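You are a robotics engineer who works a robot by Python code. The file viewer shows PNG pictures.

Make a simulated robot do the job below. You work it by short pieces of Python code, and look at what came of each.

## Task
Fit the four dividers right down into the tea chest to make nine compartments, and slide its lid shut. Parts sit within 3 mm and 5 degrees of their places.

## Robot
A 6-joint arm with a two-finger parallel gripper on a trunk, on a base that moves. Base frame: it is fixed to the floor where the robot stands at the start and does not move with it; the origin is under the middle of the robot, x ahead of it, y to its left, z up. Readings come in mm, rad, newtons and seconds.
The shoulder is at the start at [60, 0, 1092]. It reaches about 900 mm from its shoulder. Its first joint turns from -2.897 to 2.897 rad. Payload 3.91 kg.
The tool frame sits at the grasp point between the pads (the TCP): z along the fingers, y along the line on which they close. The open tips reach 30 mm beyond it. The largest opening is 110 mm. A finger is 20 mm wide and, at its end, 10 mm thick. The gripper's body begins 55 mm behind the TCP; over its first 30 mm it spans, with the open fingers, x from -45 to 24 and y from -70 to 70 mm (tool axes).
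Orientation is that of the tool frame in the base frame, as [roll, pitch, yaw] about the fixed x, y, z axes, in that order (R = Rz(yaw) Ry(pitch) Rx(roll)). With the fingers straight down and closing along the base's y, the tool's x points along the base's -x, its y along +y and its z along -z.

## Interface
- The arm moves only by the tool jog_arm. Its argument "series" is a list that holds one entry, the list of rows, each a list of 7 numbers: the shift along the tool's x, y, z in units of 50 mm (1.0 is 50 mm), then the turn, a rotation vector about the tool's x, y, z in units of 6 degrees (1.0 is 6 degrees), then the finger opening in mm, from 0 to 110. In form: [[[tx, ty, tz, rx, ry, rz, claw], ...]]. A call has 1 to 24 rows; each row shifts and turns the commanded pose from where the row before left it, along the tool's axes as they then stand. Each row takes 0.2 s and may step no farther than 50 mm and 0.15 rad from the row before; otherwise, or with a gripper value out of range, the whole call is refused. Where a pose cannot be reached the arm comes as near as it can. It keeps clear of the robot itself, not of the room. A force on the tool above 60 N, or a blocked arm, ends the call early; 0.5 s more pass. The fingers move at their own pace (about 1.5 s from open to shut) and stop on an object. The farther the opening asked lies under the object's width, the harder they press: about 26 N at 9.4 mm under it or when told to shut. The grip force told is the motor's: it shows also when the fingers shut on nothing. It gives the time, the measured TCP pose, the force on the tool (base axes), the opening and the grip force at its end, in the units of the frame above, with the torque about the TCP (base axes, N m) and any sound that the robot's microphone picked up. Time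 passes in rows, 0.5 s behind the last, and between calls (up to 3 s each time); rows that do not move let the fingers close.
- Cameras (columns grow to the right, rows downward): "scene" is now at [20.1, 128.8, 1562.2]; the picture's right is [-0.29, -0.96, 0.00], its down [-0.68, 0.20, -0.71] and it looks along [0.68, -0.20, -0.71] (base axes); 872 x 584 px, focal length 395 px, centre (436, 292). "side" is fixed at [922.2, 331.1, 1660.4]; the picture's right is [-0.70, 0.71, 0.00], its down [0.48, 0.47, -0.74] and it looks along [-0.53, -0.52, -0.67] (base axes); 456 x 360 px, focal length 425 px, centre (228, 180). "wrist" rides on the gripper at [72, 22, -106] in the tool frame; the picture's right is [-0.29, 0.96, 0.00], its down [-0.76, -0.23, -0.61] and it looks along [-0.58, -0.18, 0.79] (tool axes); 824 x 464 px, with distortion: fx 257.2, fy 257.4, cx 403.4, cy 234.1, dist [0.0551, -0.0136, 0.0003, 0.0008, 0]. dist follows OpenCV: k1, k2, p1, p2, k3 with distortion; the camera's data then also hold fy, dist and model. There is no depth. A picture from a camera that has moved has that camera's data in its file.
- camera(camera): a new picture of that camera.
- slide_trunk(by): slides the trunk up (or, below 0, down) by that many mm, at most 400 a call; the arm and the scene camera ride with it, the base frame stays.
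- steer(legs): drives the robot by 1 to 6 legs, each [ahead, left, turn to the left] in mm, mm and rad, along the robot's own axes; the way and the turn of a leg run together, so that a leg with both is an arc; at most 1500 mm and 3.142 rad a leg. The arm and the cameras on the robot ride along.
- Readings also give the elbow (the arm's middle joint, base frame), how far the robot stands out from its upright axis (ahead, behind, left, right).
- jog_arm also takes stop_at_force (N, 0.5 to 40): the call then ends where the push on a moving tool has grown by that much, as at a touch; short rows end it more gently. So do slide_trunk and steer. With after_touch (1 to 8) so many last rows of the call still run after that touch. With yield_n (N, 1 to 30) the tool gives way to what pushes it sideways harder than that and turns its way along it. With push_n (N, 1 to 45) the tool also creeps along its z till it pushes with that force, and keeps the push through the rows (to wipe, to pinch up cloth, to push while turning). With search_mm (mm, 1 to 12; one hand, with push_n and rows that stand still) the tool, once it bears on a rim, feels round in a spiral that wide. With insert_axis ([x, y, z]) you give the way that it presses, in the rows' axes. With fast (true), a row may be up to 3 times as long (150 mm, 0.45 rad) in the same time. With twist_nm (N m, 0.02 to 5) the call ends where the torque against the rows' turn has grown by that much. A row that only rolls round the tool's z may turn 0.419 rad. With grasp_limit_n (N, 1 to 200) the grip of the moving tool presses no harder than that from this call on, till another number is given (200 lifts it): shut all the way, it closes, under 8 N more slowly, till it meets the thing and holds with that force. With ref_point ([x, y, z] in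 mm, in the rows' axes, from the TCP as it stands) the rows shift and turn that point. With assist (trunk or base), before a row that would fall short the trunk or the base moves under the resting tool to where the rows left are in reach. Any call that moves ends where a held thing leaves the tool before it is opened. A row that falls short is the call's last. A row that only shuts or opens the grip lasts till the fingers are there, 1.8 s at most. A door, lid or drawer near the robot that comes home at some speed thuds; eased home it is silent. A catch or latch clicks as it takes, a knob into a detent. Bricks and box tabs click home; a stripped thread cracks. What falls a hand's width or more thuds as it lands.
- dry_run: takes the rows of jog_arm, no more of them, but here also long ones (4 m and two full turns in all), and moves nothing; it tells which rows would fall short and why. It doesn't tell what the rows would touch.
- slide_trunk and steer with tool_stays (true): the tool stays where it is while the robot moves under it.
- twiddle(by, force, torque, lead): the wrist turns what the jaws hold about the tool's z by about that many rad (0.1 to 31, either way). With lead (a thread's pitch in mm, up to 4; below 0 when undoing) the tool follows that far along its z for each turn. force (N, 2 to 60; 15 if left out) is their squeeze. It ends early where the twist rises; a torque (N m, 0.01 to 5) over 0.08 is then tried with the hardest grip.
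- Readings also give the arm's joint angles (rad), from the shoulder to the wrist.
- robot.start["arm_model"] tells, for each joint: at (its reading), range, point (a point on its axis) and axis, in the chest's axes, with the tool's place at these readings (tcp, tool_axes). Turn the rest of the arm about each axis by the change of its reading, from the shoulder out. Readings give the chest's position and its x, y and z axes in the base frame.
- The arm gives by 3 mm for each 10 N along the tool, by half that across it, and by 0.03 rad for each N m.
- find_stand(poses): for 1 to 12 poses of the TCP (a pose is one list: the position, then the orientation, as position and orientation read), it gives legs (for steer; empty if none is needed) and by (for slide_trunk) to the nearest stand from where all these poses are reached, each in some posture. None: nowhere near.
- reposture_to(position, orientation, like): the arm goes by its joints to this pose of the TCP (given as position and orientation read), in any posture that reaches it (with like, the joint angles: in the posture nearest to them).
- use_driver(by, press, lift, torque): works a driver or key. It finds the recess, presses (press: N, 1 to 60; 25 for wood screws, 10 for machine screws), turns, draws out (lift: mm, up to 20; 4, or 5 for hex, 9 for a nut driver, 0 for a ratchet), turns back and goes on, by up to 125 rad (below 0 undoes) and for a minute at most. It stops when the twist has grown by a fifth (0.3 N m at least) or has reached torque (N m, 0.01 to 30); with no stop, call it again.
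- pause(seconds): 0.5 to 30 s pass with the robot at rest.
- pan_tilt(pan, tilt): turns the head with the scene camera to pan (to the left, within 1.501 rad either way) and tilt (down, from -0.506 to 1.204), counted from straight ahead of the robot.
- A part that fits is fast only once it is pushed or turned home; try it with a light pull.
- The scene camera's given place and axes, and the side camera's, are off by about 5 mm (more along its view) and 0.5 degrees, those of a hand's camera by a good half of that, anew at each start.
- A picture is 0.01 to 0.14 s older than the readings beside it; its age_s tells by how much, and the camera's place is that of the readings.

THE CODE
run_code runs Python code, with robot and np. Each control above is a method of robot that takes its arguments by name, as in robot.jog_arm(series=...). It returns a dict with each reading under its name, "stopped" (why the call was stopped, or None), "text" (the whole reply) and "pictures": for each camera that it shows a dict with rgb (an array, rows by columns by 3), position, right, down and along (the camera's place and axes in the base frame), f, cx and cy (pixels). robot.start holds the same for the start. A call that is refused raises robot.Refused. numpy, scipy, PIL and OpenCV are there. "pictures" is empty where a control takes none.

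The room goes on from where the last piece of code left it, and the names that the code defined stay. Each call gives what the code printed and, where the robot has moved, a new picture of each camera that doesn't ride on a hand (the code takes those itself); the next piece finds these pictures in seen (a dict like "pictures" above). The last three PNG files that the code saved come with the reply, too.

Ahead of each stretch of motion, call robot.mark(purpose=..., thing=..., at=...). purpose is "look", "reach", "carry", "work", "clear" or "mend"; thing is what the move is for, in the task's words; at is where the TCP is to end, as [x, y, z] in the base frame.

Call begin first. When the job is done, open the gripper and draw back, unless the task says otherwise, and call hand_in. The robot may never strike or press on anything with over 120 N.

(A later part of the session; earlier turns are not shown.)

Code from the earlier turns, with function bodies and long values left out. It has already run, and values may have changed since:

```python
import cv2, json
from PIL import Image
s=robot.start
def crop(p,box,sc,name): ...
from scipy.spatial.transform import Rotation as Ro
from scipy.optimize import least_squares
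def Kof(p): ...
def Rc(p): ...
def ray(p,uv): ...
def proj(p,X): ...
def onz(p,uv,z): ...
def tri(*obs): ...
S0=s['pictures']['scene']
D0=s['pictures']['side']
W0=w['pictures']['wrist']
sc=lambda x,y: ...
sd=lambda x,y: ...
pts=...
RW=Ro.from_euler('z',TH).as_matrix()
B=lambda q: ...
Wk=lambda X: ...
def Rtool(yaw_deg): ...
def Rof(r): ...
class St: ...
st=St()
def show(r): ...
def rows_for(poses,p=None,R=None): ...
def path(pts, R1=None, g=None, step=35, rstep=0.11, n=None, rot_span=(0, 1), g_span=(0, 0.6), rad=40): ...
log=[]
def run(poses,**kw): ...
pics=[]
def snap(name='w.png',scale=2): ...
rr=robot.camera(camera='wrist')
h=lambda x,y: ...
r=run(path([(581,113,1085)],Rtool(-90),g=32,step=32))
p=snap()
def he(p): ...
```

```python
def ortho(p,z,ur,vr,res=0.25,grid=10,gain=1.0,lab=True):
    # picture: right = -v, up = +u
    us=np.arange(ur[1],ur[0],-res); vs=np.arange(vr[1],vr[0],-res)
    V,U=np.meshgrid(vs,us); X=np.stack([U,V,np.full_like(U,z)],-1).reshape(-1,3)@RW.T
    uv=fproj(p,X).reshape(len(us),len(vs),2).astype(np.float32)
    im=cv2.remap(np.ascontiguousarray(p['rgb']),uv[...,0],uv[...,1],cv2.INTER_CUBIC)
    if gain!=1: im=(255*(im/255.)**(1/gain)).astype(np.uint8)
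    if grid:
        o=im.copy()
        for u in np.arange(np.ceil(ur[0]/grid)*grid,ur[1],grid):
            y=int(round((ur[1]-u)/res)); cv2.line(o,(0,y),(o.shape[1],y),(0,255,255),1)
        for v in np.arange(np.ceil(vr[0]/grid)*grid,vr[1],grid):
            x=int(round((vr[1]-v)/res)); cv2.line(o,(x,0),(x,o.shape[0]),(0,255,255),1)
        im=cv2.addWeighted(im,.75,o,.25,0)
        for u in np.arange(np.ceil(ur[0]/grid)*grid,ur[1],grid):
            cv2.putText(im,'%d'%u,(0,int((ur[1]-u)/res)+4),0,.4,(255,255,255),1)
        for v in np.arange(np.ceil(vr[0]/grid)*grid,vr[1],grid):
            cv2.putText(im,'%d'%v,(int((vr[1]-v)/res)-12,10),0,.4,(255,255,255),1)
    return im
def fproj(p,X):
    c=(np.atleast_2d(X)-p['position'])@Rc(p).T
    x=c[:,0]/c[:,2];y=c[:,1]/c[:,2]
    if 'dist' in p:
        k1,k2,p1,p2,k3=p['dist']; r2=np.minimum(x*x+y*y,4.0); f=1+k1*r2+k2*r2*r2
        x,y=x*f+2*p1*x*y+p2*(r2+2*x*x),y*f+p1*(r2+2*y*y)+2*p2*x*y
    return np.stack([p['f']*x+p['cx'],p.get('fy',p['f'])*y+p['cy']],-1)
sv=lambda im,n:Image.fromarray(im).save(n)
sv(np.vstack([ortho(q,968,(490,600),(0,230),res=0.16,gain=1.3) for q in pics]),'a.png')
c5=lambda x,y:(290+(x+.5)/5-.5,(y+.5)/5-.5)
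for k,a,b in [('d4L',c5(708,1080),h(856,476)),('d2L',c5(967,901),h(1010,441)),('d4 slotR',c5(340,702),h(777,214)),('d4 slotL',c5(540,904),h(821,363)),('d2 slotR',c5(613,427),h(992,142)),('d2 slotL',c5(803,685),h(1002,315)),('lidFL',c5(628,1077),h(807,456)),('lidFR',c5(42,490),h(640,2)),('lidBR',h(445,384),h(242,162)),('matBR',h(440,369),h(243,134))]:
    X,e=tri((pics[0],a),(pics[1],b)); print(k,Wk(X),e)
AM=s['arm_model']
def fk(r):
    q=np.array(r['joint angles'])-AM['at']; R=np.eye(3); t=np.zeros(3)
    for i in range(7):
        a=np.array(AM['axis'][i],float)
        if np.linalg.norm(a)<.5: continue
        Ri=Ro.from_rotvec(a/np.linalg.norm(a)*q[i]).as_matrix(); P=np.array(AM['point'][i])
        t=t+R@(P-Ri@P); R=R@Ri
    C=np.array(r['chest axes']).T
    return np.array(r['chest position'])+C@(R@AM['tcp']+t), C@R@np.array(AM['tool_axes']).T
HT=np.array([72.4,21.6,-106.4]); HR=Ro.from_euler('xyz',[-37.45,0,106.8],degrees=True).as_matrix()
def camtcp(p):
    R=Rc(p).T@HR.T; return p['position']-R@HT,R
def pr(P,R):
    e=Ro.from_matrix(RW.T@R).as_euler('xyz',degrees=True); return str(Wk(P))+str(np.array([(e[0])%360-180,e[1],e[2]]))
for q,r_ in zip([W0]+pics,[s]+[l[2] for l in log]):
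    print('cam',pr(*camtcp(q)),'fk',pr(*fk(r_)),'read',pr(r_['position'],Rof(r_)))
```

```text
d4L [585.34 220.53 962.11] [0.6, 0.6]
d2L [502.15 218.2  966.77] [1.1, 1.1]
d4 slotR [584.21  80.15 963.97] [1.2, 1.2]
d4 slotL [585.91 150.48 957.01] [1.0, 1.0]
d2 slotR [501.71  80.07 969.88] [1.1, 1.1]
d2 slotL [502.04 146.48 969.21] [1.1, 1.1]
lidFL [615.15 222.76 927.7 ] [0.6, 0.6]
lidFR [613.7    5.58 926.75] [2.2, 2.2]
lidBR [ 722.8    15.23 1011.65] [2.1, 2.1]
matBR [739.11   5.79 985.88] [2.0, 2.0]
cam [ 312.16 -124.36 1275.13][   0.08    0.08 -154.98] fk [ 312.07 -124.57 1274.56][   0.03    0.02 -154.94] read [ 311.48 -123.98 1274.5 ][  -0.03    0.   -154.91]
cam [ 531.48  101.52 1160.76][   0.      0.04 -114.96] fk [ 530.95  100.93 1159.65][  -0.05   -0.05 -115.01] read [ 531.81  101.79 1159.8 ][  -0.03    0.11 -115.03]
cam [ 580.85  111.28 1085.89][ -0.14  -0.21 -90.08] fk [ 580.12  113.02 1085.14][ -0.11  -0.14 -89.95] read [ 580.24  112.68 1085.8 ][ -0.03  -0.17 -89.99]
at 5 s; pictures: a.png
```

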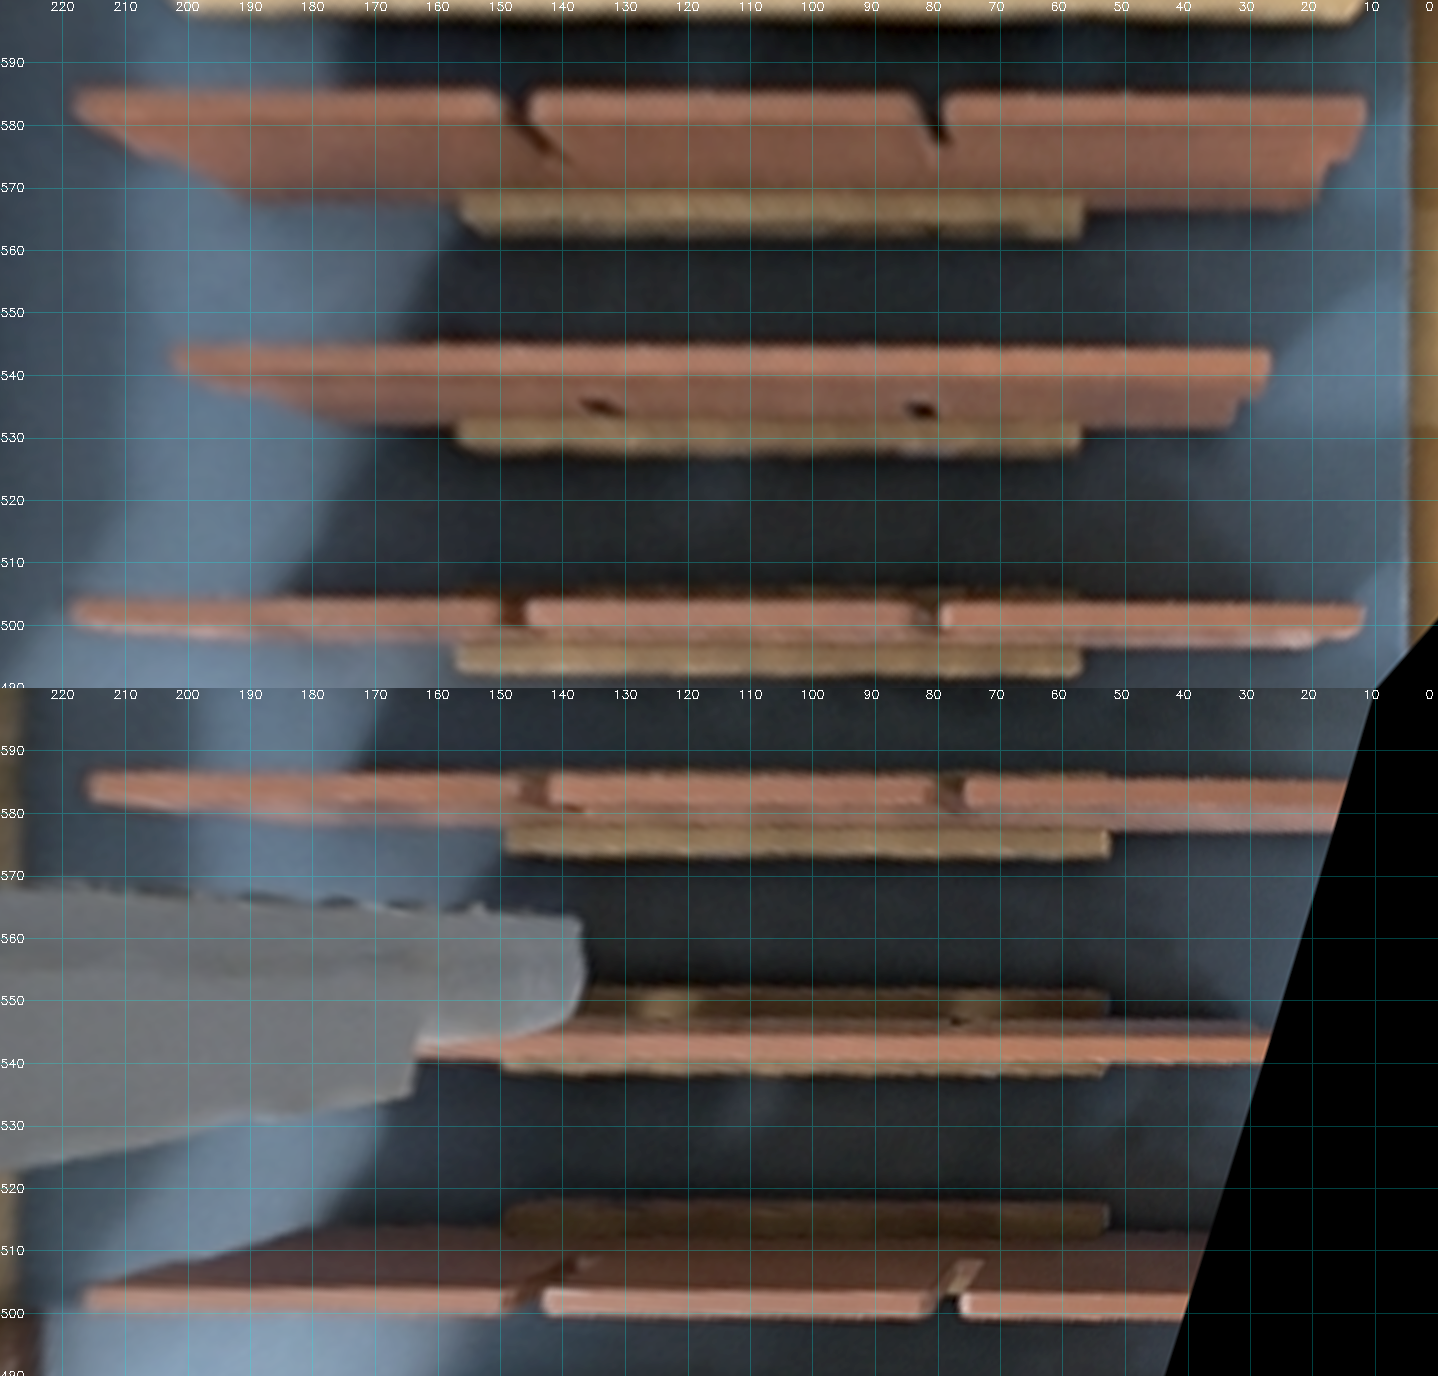

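```python
def zoom(p,c,hw=25,hh=25,sc=12,gain=1.0,marks=()):
    im=p['rgb'] if isinstance(p,dict) else p
    x0,y0=int(c[0]-hw),int(c[1]-hh)
    M=np.array([[sc,0,-x0*sc],[0,sc,-y0*sc]],float)
    o=cv2.warpAffine(np.ascontiguousarray(im),M,(int(2*hw*sc),int(2*hh*sc)),flags=cv2.INTER_CUBIC)
    if gain!=1:o=(255*(o/255.)**(1/gain)).astype(np.uint8)
    stp=5 if sc>=8 else 10
    for x in range(-(-x0//stp)*stp,x0+2*hw,stp):
        cv2.line(o,(int((x-x0)*sc),0),(int((x-x0)*sc),8),(255,255,255),1); cv2.putText(o,str(x),(int((x-x0)*sc)-12,20),0,.38,(255,255,255),1)
        for y in range(-(-y0//stp)*stp,y0+2*hh,stp): cv2.circle(o,(int((x-x0)*sc),int((y-y0)*sc)),1,(0,255,255),-1)
    for y in range(-(-y0//stp)*stp,y0+2*hh,stp): cv2.putText(o,str(y),(0,int((y-y0)*sc)+4),0,.38,(255,255,255),1)
    for m in marks: cv2.drawMarker(o,(int(round((m[0]-x0)*sc)),int(round((m[1]-y0)*sc))),(255,0,0),cv2.MARKER_CROSS,10,1)
    return o
def toolcam(ht=None,hr=None):
    q=dict(W0); hr=HR if hr is None else hr; q['position']=HT if ht is None else ht; q['right'],q['down'],q['along']=hr.T; return q
TC=toolcam()
m=lambda g:fproj(TC,np.array([[x,y,z] for x in(-10,10) for y in(-g/2,g/2) for z in (30,20,0)]))
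sv(np.hstack([zoom(pics[0],(305,225),30,35,10,marks=m(110)),zoom(pics[0],(522,170),30,35,10,marks=m(110),gain=1.4)]),'a.png')
sv(np.hstack([zoom(pics[1],(370,210),30,35,10,marks=m(31.8)),zoom(pics[1],(440,190),30,35,10,marks=m(31.8))]),'b.png')
sv(np.hstack([zoom(W0,(305,225),30,35,10,marks=m(110)),zoom(W0,(522,170),30,35,10,marks=m(110),gain=1.4)]),'c.png')
```

```text
at 5 s; pictures: a.png, b.png, c.png
```

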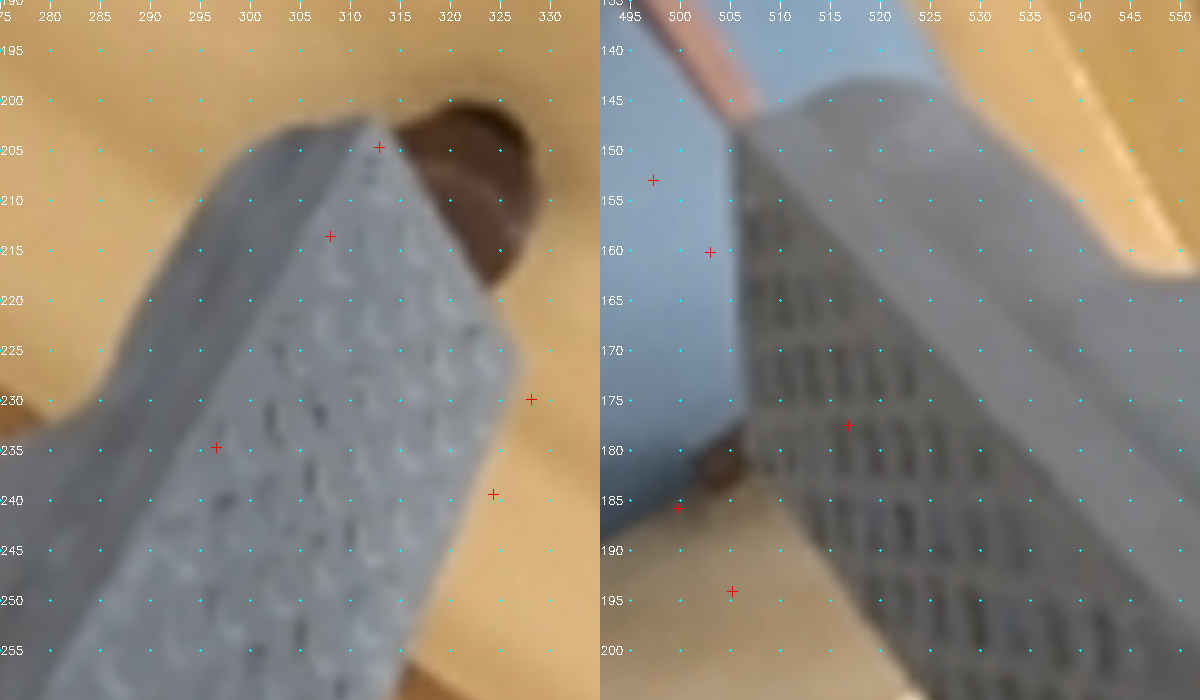

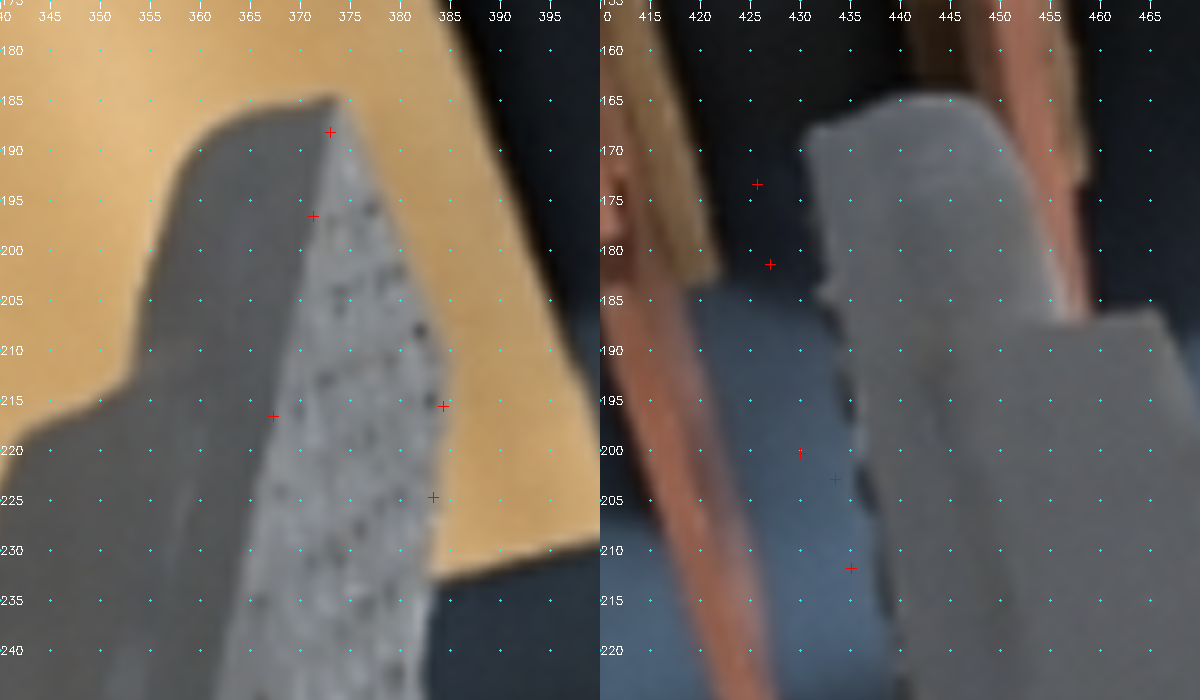

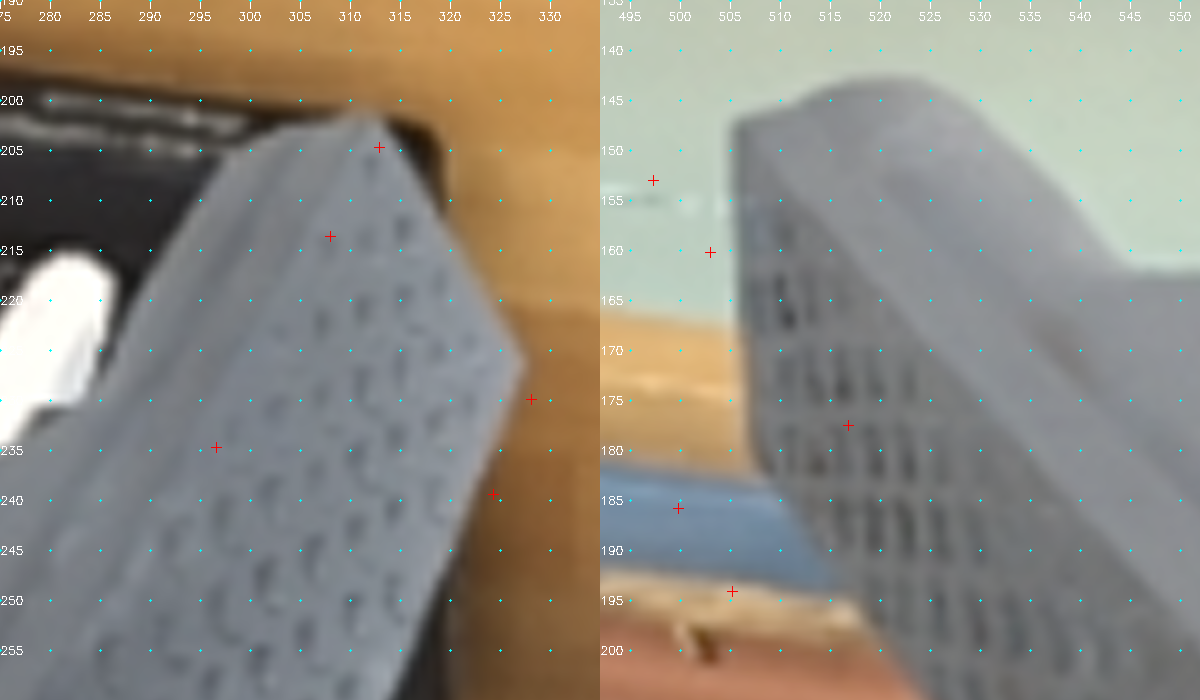

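```python
FO=[((10,-55,30),(312.5,201.3)),((-10,-55,30),(327.8,226.3)),((10,55,30),(505.0,147.2)),((-10,55,30),(507.2,180.7)),((10,-15.95,30),(373.8,184.4)),((-10,-15.95,30),(385.1,212.0)),((10,15.95,30),(430.4,168.0))]
FX=np.array([a for a,b in FO],float);FU=np.array([b for a,b in FO])
def fres(x):
    q=toolcam(HT+x[:3],Ro.from_rotvec(np.radians(x[3:6])).as_matrix()@HR)
    X=FX.copy(); X[:,1]+=np.sign(X[:,1])*x[6]
    return np.r_[((fproj(q,X)-FU)/0.3).ravel(),x[:3]/3,x[3:6]/0.25,x[6]/1.5]
o=least_squares(fres,np.zeros(7)); print(o.x,o.fun); print(np.sqrt(np.diag(np.linalg.inv(o.jac.T@o.jac))))
HE=o.x[:6].copy()
def fuse(p,r):
    Ps=[fk(r),camtcp(p),(np.array(r['position']),Rof(r))]; w=[.6,.2,.2]
    return sum(a*P[0] for a,P in zip(w,Ps)),Ro.from_matrix([P[1] for P in Ps]).mean(weights=w).as_matrix()
for q,l in zip(pics,log): q['r']=l[2]; q['pose']=fuse(q,l[2])
def cal(p,he=None,dp=None):
    he=HE if he is None else he
    P,R=p['pose']; dp=p.get('dp',np.zeros(6)) if dp is None else dp
    P=P+B(dp[:3]); R=Ro.from_rotvec(B(np.radians(dp[3:]))).as_matrix()@R
    q=dict(p); q['position']=P+R@(HT+he[:3]); q['right'],q['down'],q['along']=(R@Ro.from_rotvec(np.radians(he[3:6])).as_matrix()@HR).T
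    return q
def snap(name='w.png',scale=2):
    r=robot.camera(camera='wrist'); p=dict(r['pictures']['wrist']); p['r']=st.last; p['pose']=fuse(p,st.last); p['cmd']=(st.p.copy(),st.R.copy())
    pics.append(p); crop(p,(0,0,824,464),scale,name); print('pic',len(pics)-1,'cam',pr(*camtcp(p)),'fk',pr(*fk(st.last)),'fused',pr(*p['pose'])); return p
sv(np.vstack([ortho(cal(q),966,(490,600),(0,230),res=0.16,gain=1.3) for q in pics]),'a.png')
```

```text
[-2.57 -1.92  1.93  0.31 -0.19 -0.01  0.84] [-0.28 -1.27  0.56  1.8  -0.25 -1.17 -1.37  0.9  -0.49 -1.04  0.32  1.    1.57  0.14 -0.86 -0.64  0.64  1.23 -0.77 -0.05  0.56]
[0.57 0.57 0.54 0.18 0.23 0.11 0.14]
at 5 s; pictures: a.png
```

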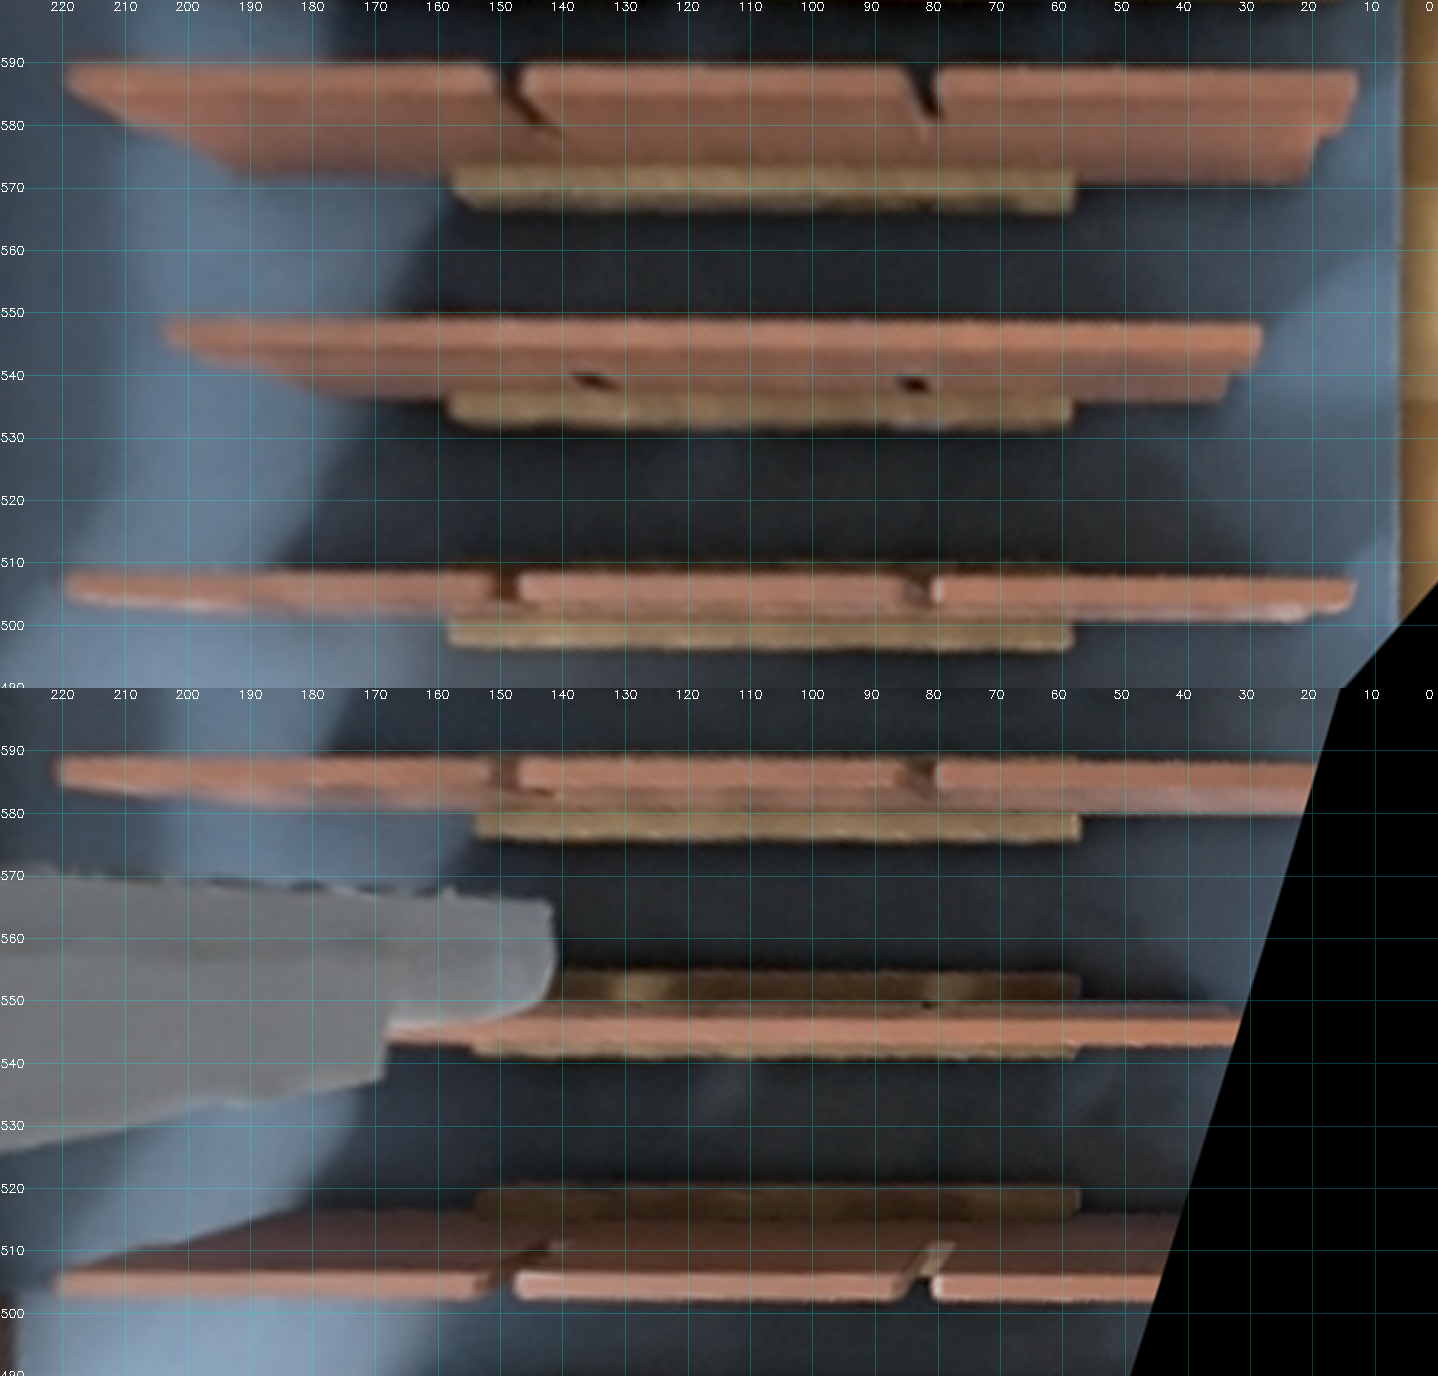

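```python
def sync(p=None):
    p=pics[-1] if p is None else p
    st.p,st.R=p['pose'][0].copy(),p['pose'][1].copy()
sync()
robot.mark(purpose='reach',thing='first long divider (slots up)',at=[float(x) for x in B((586,116,972))])
r=run(path([(586,116,1020),(586,116,972)],Rtool(-90.3),g=22,step=22),)
p=snap()
print(r['text'])
```

```text
t 7.0 uvz [587.7  117.04 971.8 ] rpy [  0.09   0.29 -90.57] F [-0.24 -0.66  0.9 ] T [0.02 0.01 0.  ] gap 21.1 0.1 stop None
   err uvz [ 1.7   1.04 -0.2 ] rot err deg [ 0.29 -0.09 -0.27]
pic 2 cam [586.58 115.26 971.29][  0.07   0.29 -90.63] fk [586.2  116.3  971.27][ -0.03   0.34 -90.5 ] fused [586.57 116.24 971.38][  0.01   0.32 -90.54]
time_s: 7.0
position: [582.1, -142.3, 971.8]
orientation: [-3.14, 0.005, -2.017]
contact_force: [-0.5, -0.5, 0.9]
ft_torque: [0.02, 0.0, 0.0]
finger_gap: 21.1
finger_force: 0.1
joint angles: [0.271, 0.845, 0.0, 1.194, 0.007, 1.101, -1.4]
elbow: [301.5, -67.4, 1358.2]
joints allow a turn about the tool's z of: [4.363, -1.571]
trunk travel left (down, up): [-532.0, 58.0]
robot x, y, heading: [0.7, 1.7, -0.0]
stands out: [642.0, 296.0, 296.0, 296.0]
chest position: [0.8, 0.9, 1091.1]
chest axes: [[1.0, 0.0, -0.001], [0.0, 1.0, -0.0001], [0.001, 0.0001, 1.0]]
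head pan, tilt: [-0.293, 0.785]
at 7 s; pictures: scene, side, w.png
```

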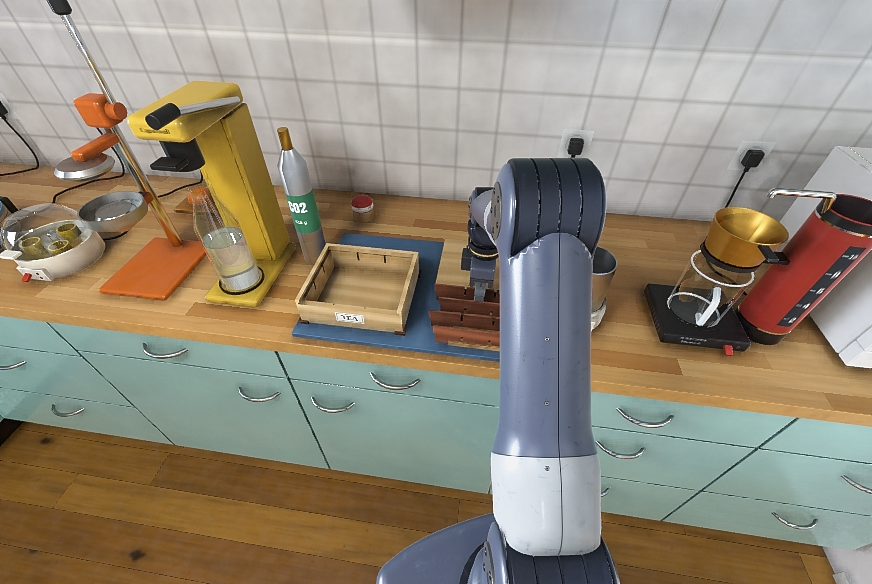

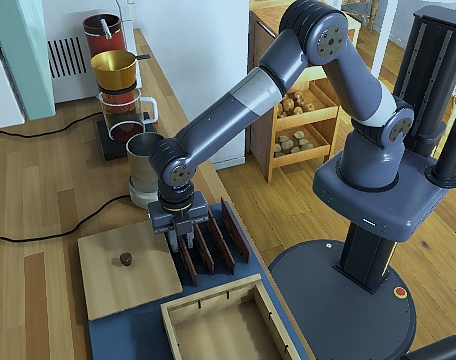

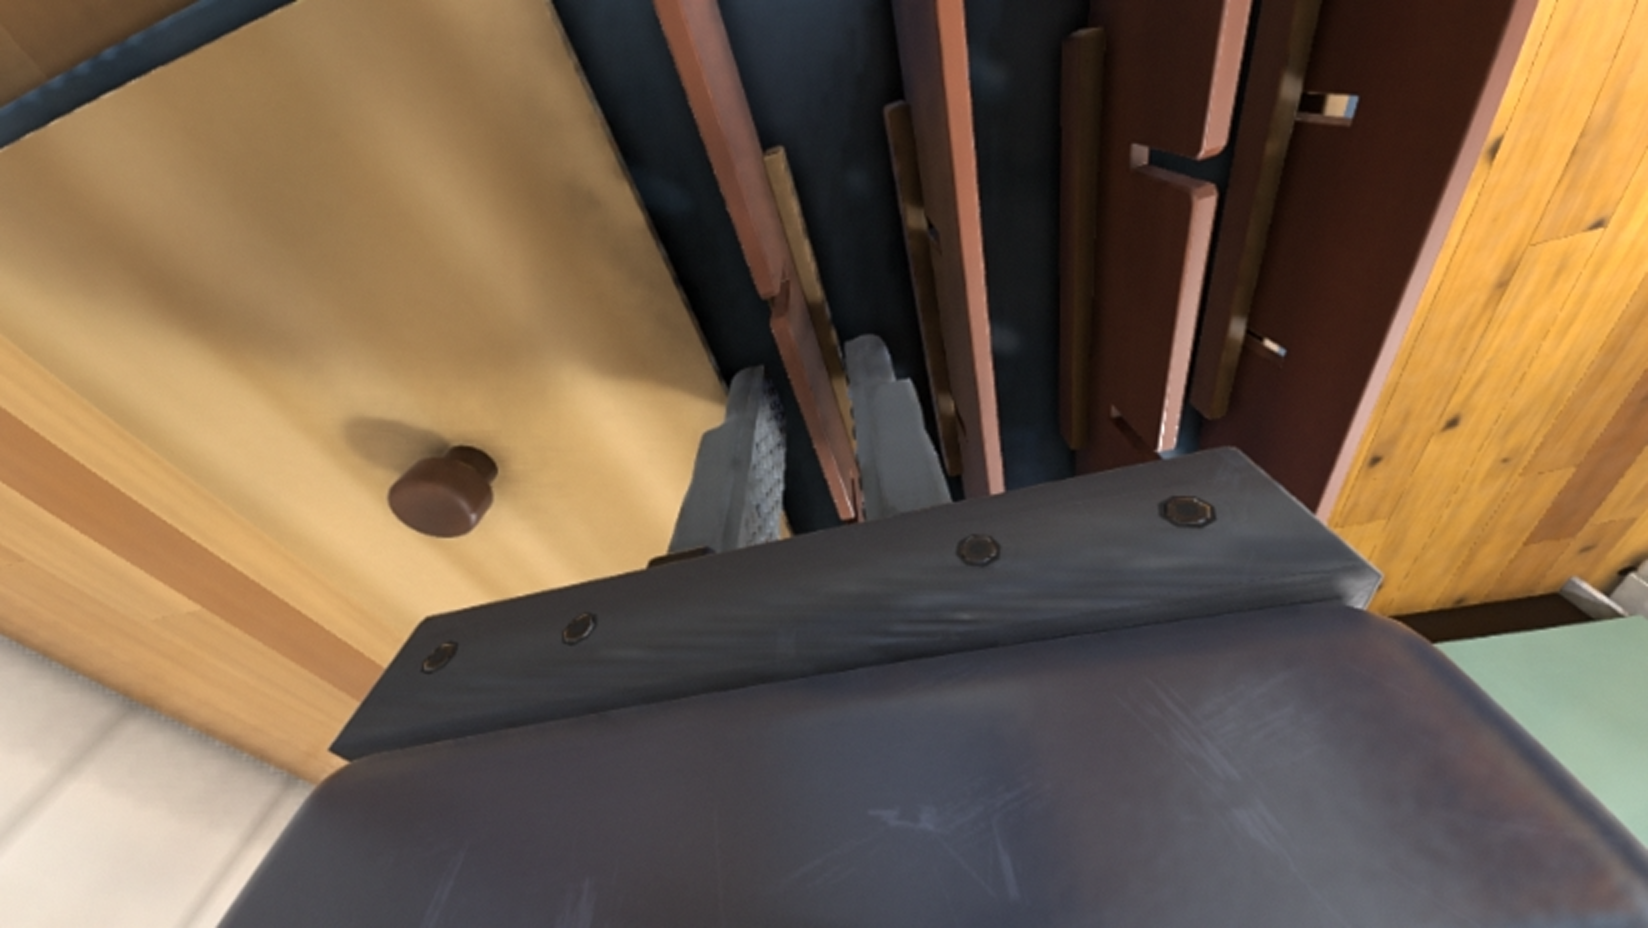

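```python
sv(np.vstack([ortho(cal(q),966,(455,600),(30,200),res=0.16,gain=1.3) for q in pics[1:]]),'a.png')
def orthoV(p,o,ax,ar,zr,res=0.15,grid=10,gain=1.0):
    # vertical plane through work point o=(u,v) ; ax 0: along u, 1: along v
    a=np.arange(ar[1],ar[0],-res); zs=np.arange(zr[1],zr[0],-res); A,Z=np.meshgrid(a,zs)
    X=np.stack([A if ax==0 else np.full_like(A,o),A if ax==1 else np.full_like(A,o),Z],-1).reshape(-1,3)@RW.T
    uv=fproj(p,X).reshape(len(zs),len(a),2).astype(np.float32)
    im=cv2.remap(np.ascontiguousarray(p['rgb']),uv[...,0],uv[...,1],cv2.INTER_CUBIC)
    if gain!=1: im=(255*(im/255.)**(1/gain)).astype(np.uint8)
    ov=im.copy()
    for z in np.arange(np.ceil(zr[0]/grid)*grid,zr[1],grid):
        y=int(round((zr[1]-z)/res)); cv2.line(ov,(0,y),(im.shape[1],y),(0,255,255),1); cv2.putText(im,'%d'%z,(0,y+4),0,.4,(255,255,255),1)
    for v in np.arange(np.ceil(ar[0]/grid)*grid,ar[1],grid):
        x=int(round((ar[1]-v)/res)); cv2.line(ov,(x,0),(x,im.shape[0]),(0,255,255),1); cv2.putText(im,'%d'%v,(x-12,10),0,.4,(255,255,255),1)
    return cv2.addWeighted(im,.78,ov,.22,0)
sv(np.vstack([orthoV(cal(pics[2]),506.5,1,(40,190),(905,980),res=.12,gain=1.8),orthoV(cal(pics[2]),466,1,(40,190),(905,980),res=.12,gain=1.8)]),'b.png')
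sv(np.vstack([orthoV(cal(pics[0]),585,1,(0,230),(905,980),res=.16,gain=1.5),orthoV(S0,582,1,(0,230),(905,980),res=.16,gain=1.5),orthoV(S0,460,1,(0,230),(905,980),res=.16,gain=1.5)]),'c.png')
```

```text
at 7 s; pictures: a.png, b.png, c.png
```

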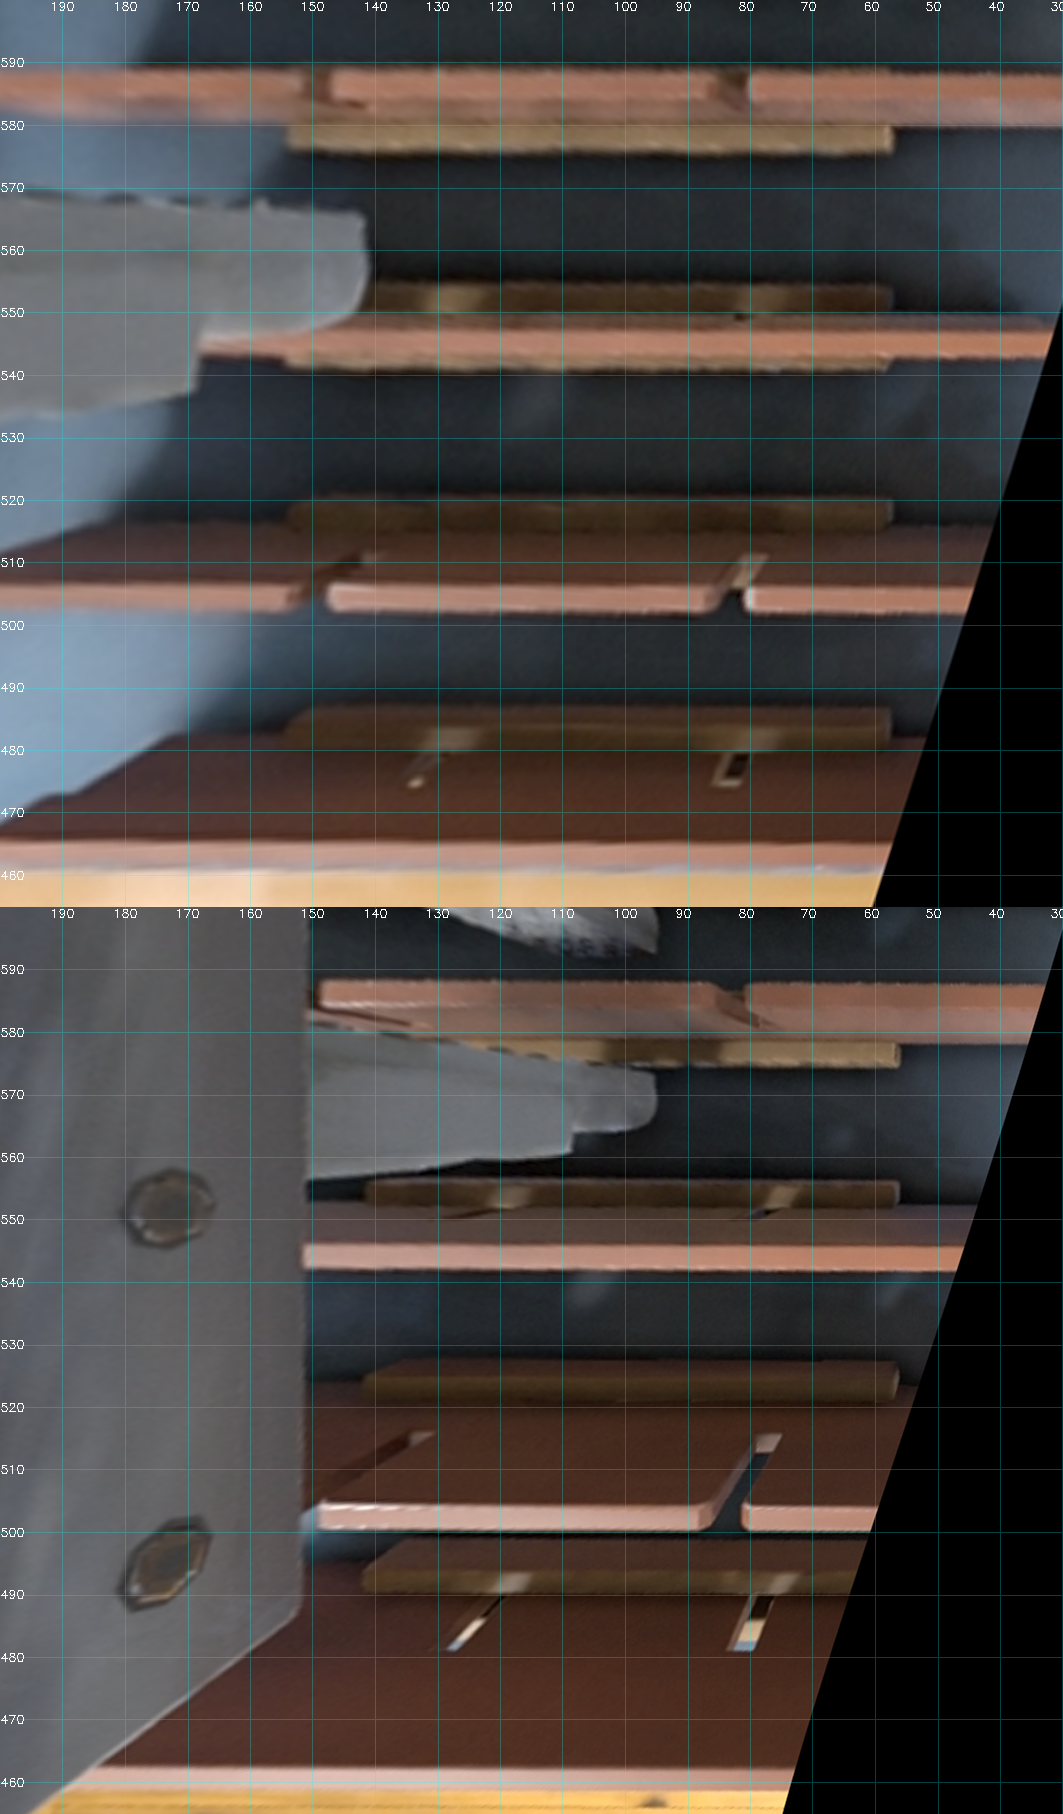

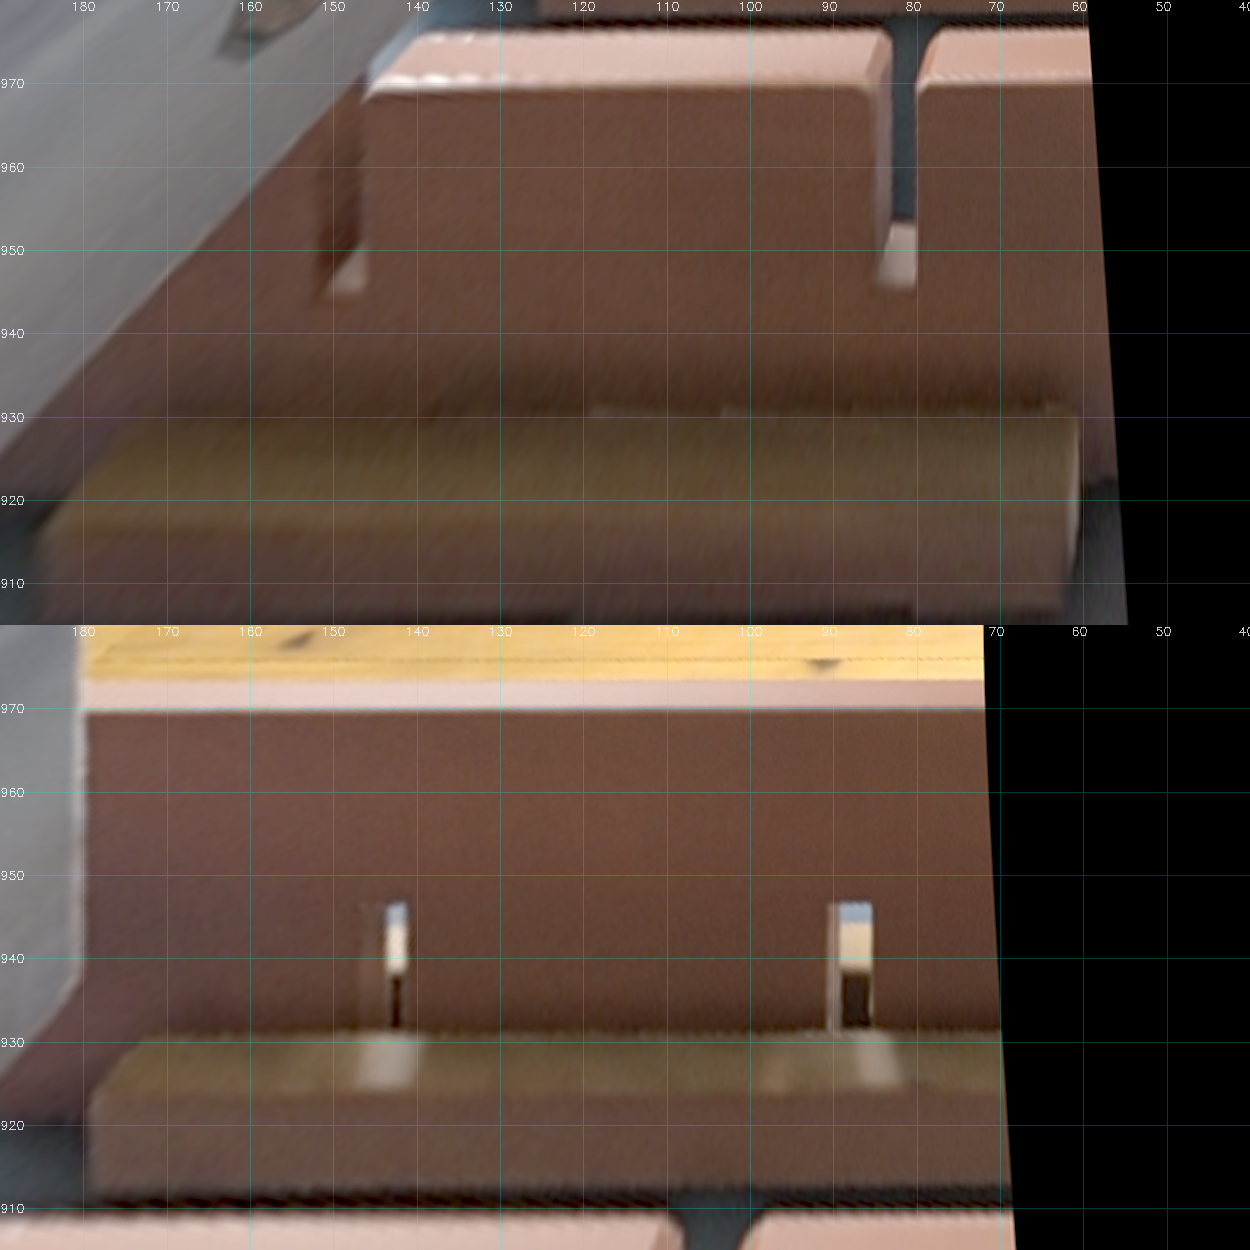

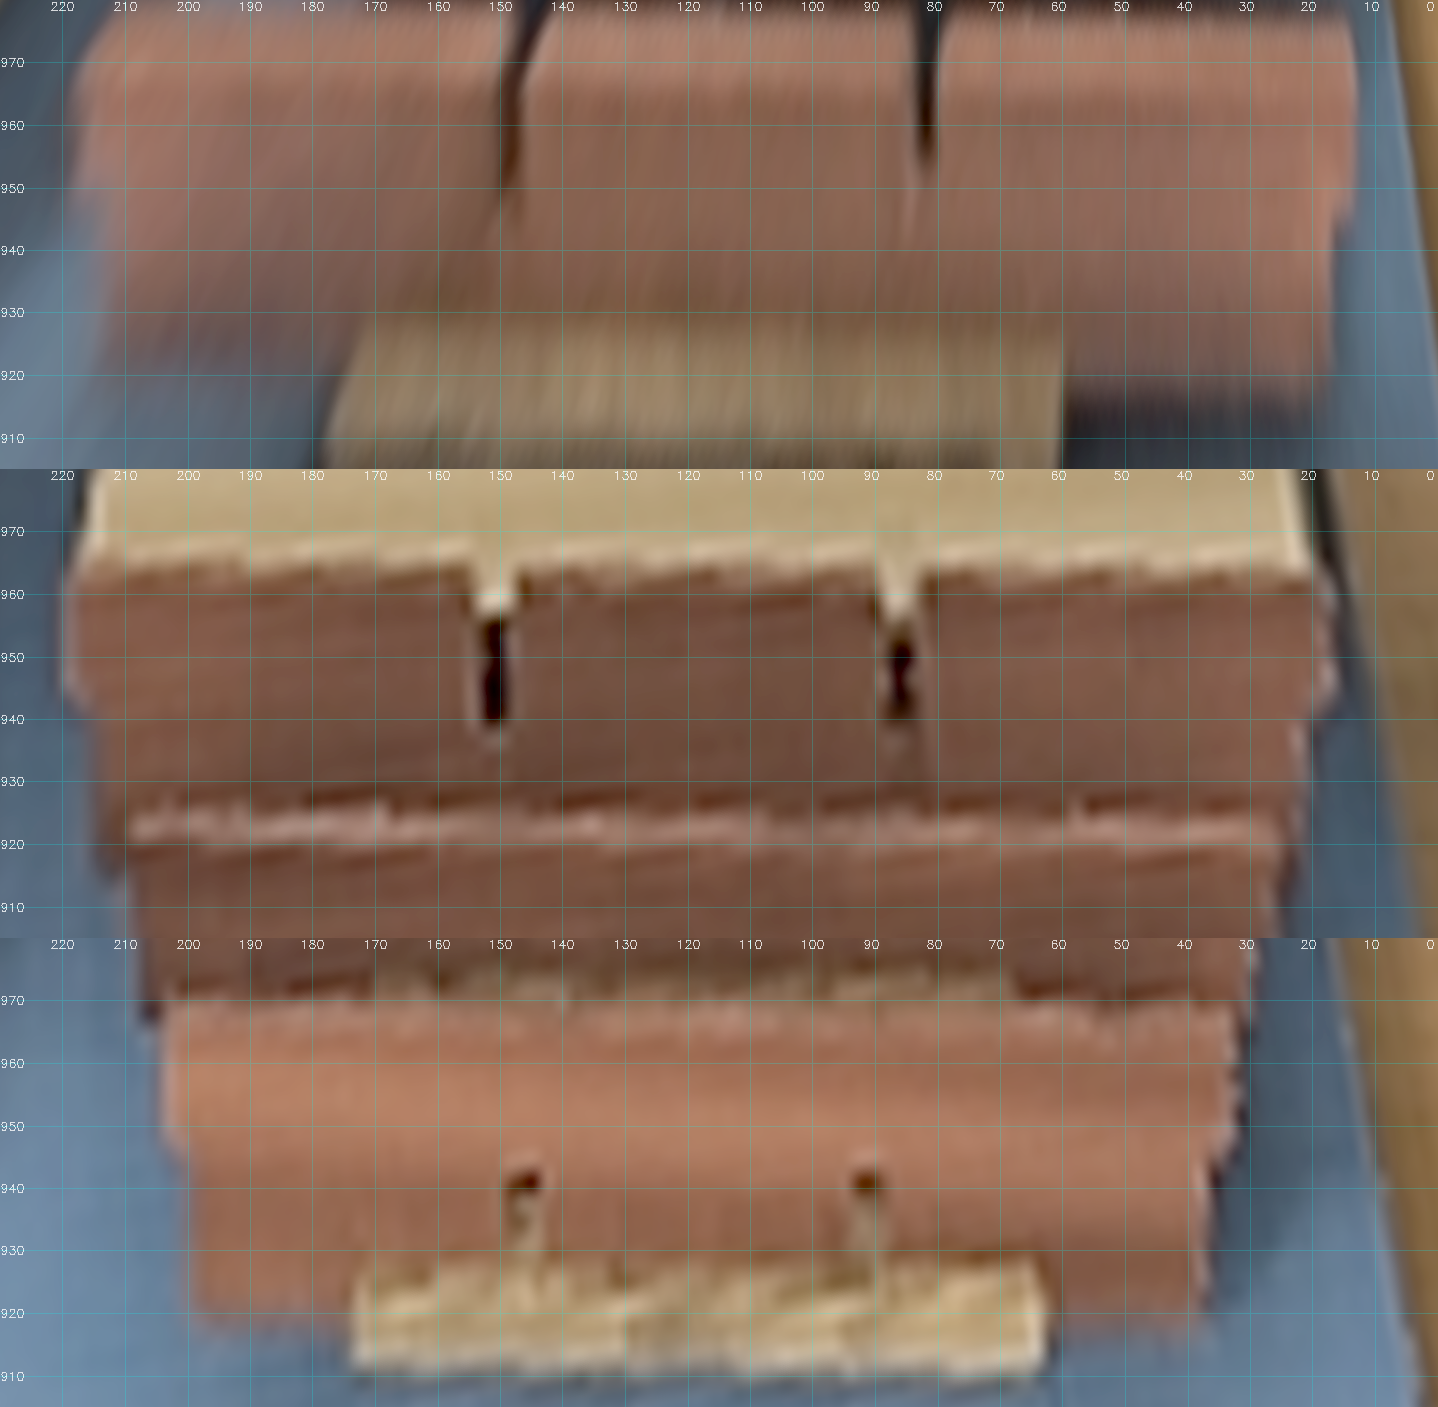

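```python
P=st.p+B((-0.6,0,0))
r=run([(P,st.R,0)]*4)
p=snap()
print(r['text'])
```

```text
t 8.5 uvz [587.16 115.35 971.4 ] rpy [ -0.09   0.23 -90.45] F [-2.05  0.37  0.  ] T [-0.01  0.09  0.03] gap 3.2 25.9 stop None
   err uvz [ 1.76 -0.65 -0.6 ] rot err deg [ 0.23  0.09 -0.15]
pic 3 cam [586.42 115.28 972.59][ -0.13   0.19 -90.41] fk [585.93 116.3  971.9 ][ -0.14   0.33 -90.44] fused [586.28 115.91 971.94][ -0.13   0.28 -90.43]
time_s: 8.5
position: [580.9, -143.6, 971.4]
orientation: [3.14, 0.004, -2.015]
contact_force: [-1.7, 1.2, 0.0]
mean force: [-2.01, 0.59, 0.08]
ft_torque: [0.03, 0.08, 0.03]
finger_gap: 3.2
finger_force: 25.9
joint angles: [0.271, 0.845, 0.0, 1.192, 0.007, 1.105, -1.401]
elbow: [302.7, -68.5, 1355.8]
joints allow a turn about the tool's z of: [4.363, -1.571]
trunk travel left (down, up): [-532.0, 58.0]
robot x, y, heading: [0.7, 1.7, -0.0]
stands out: [641.0, 296.0, 296.0, 296.0]
chest position: [0.6, 1.0, 1091.1]
chest axes: [[1.0, 0.0, -0.0009], [0.0, 1.0, -0.0001], [0.0009, 0.0001, 1.0]]
head pan, tilt: [-0.293, 0.785]
at 9 s; pictures: scene, side, w.png
```

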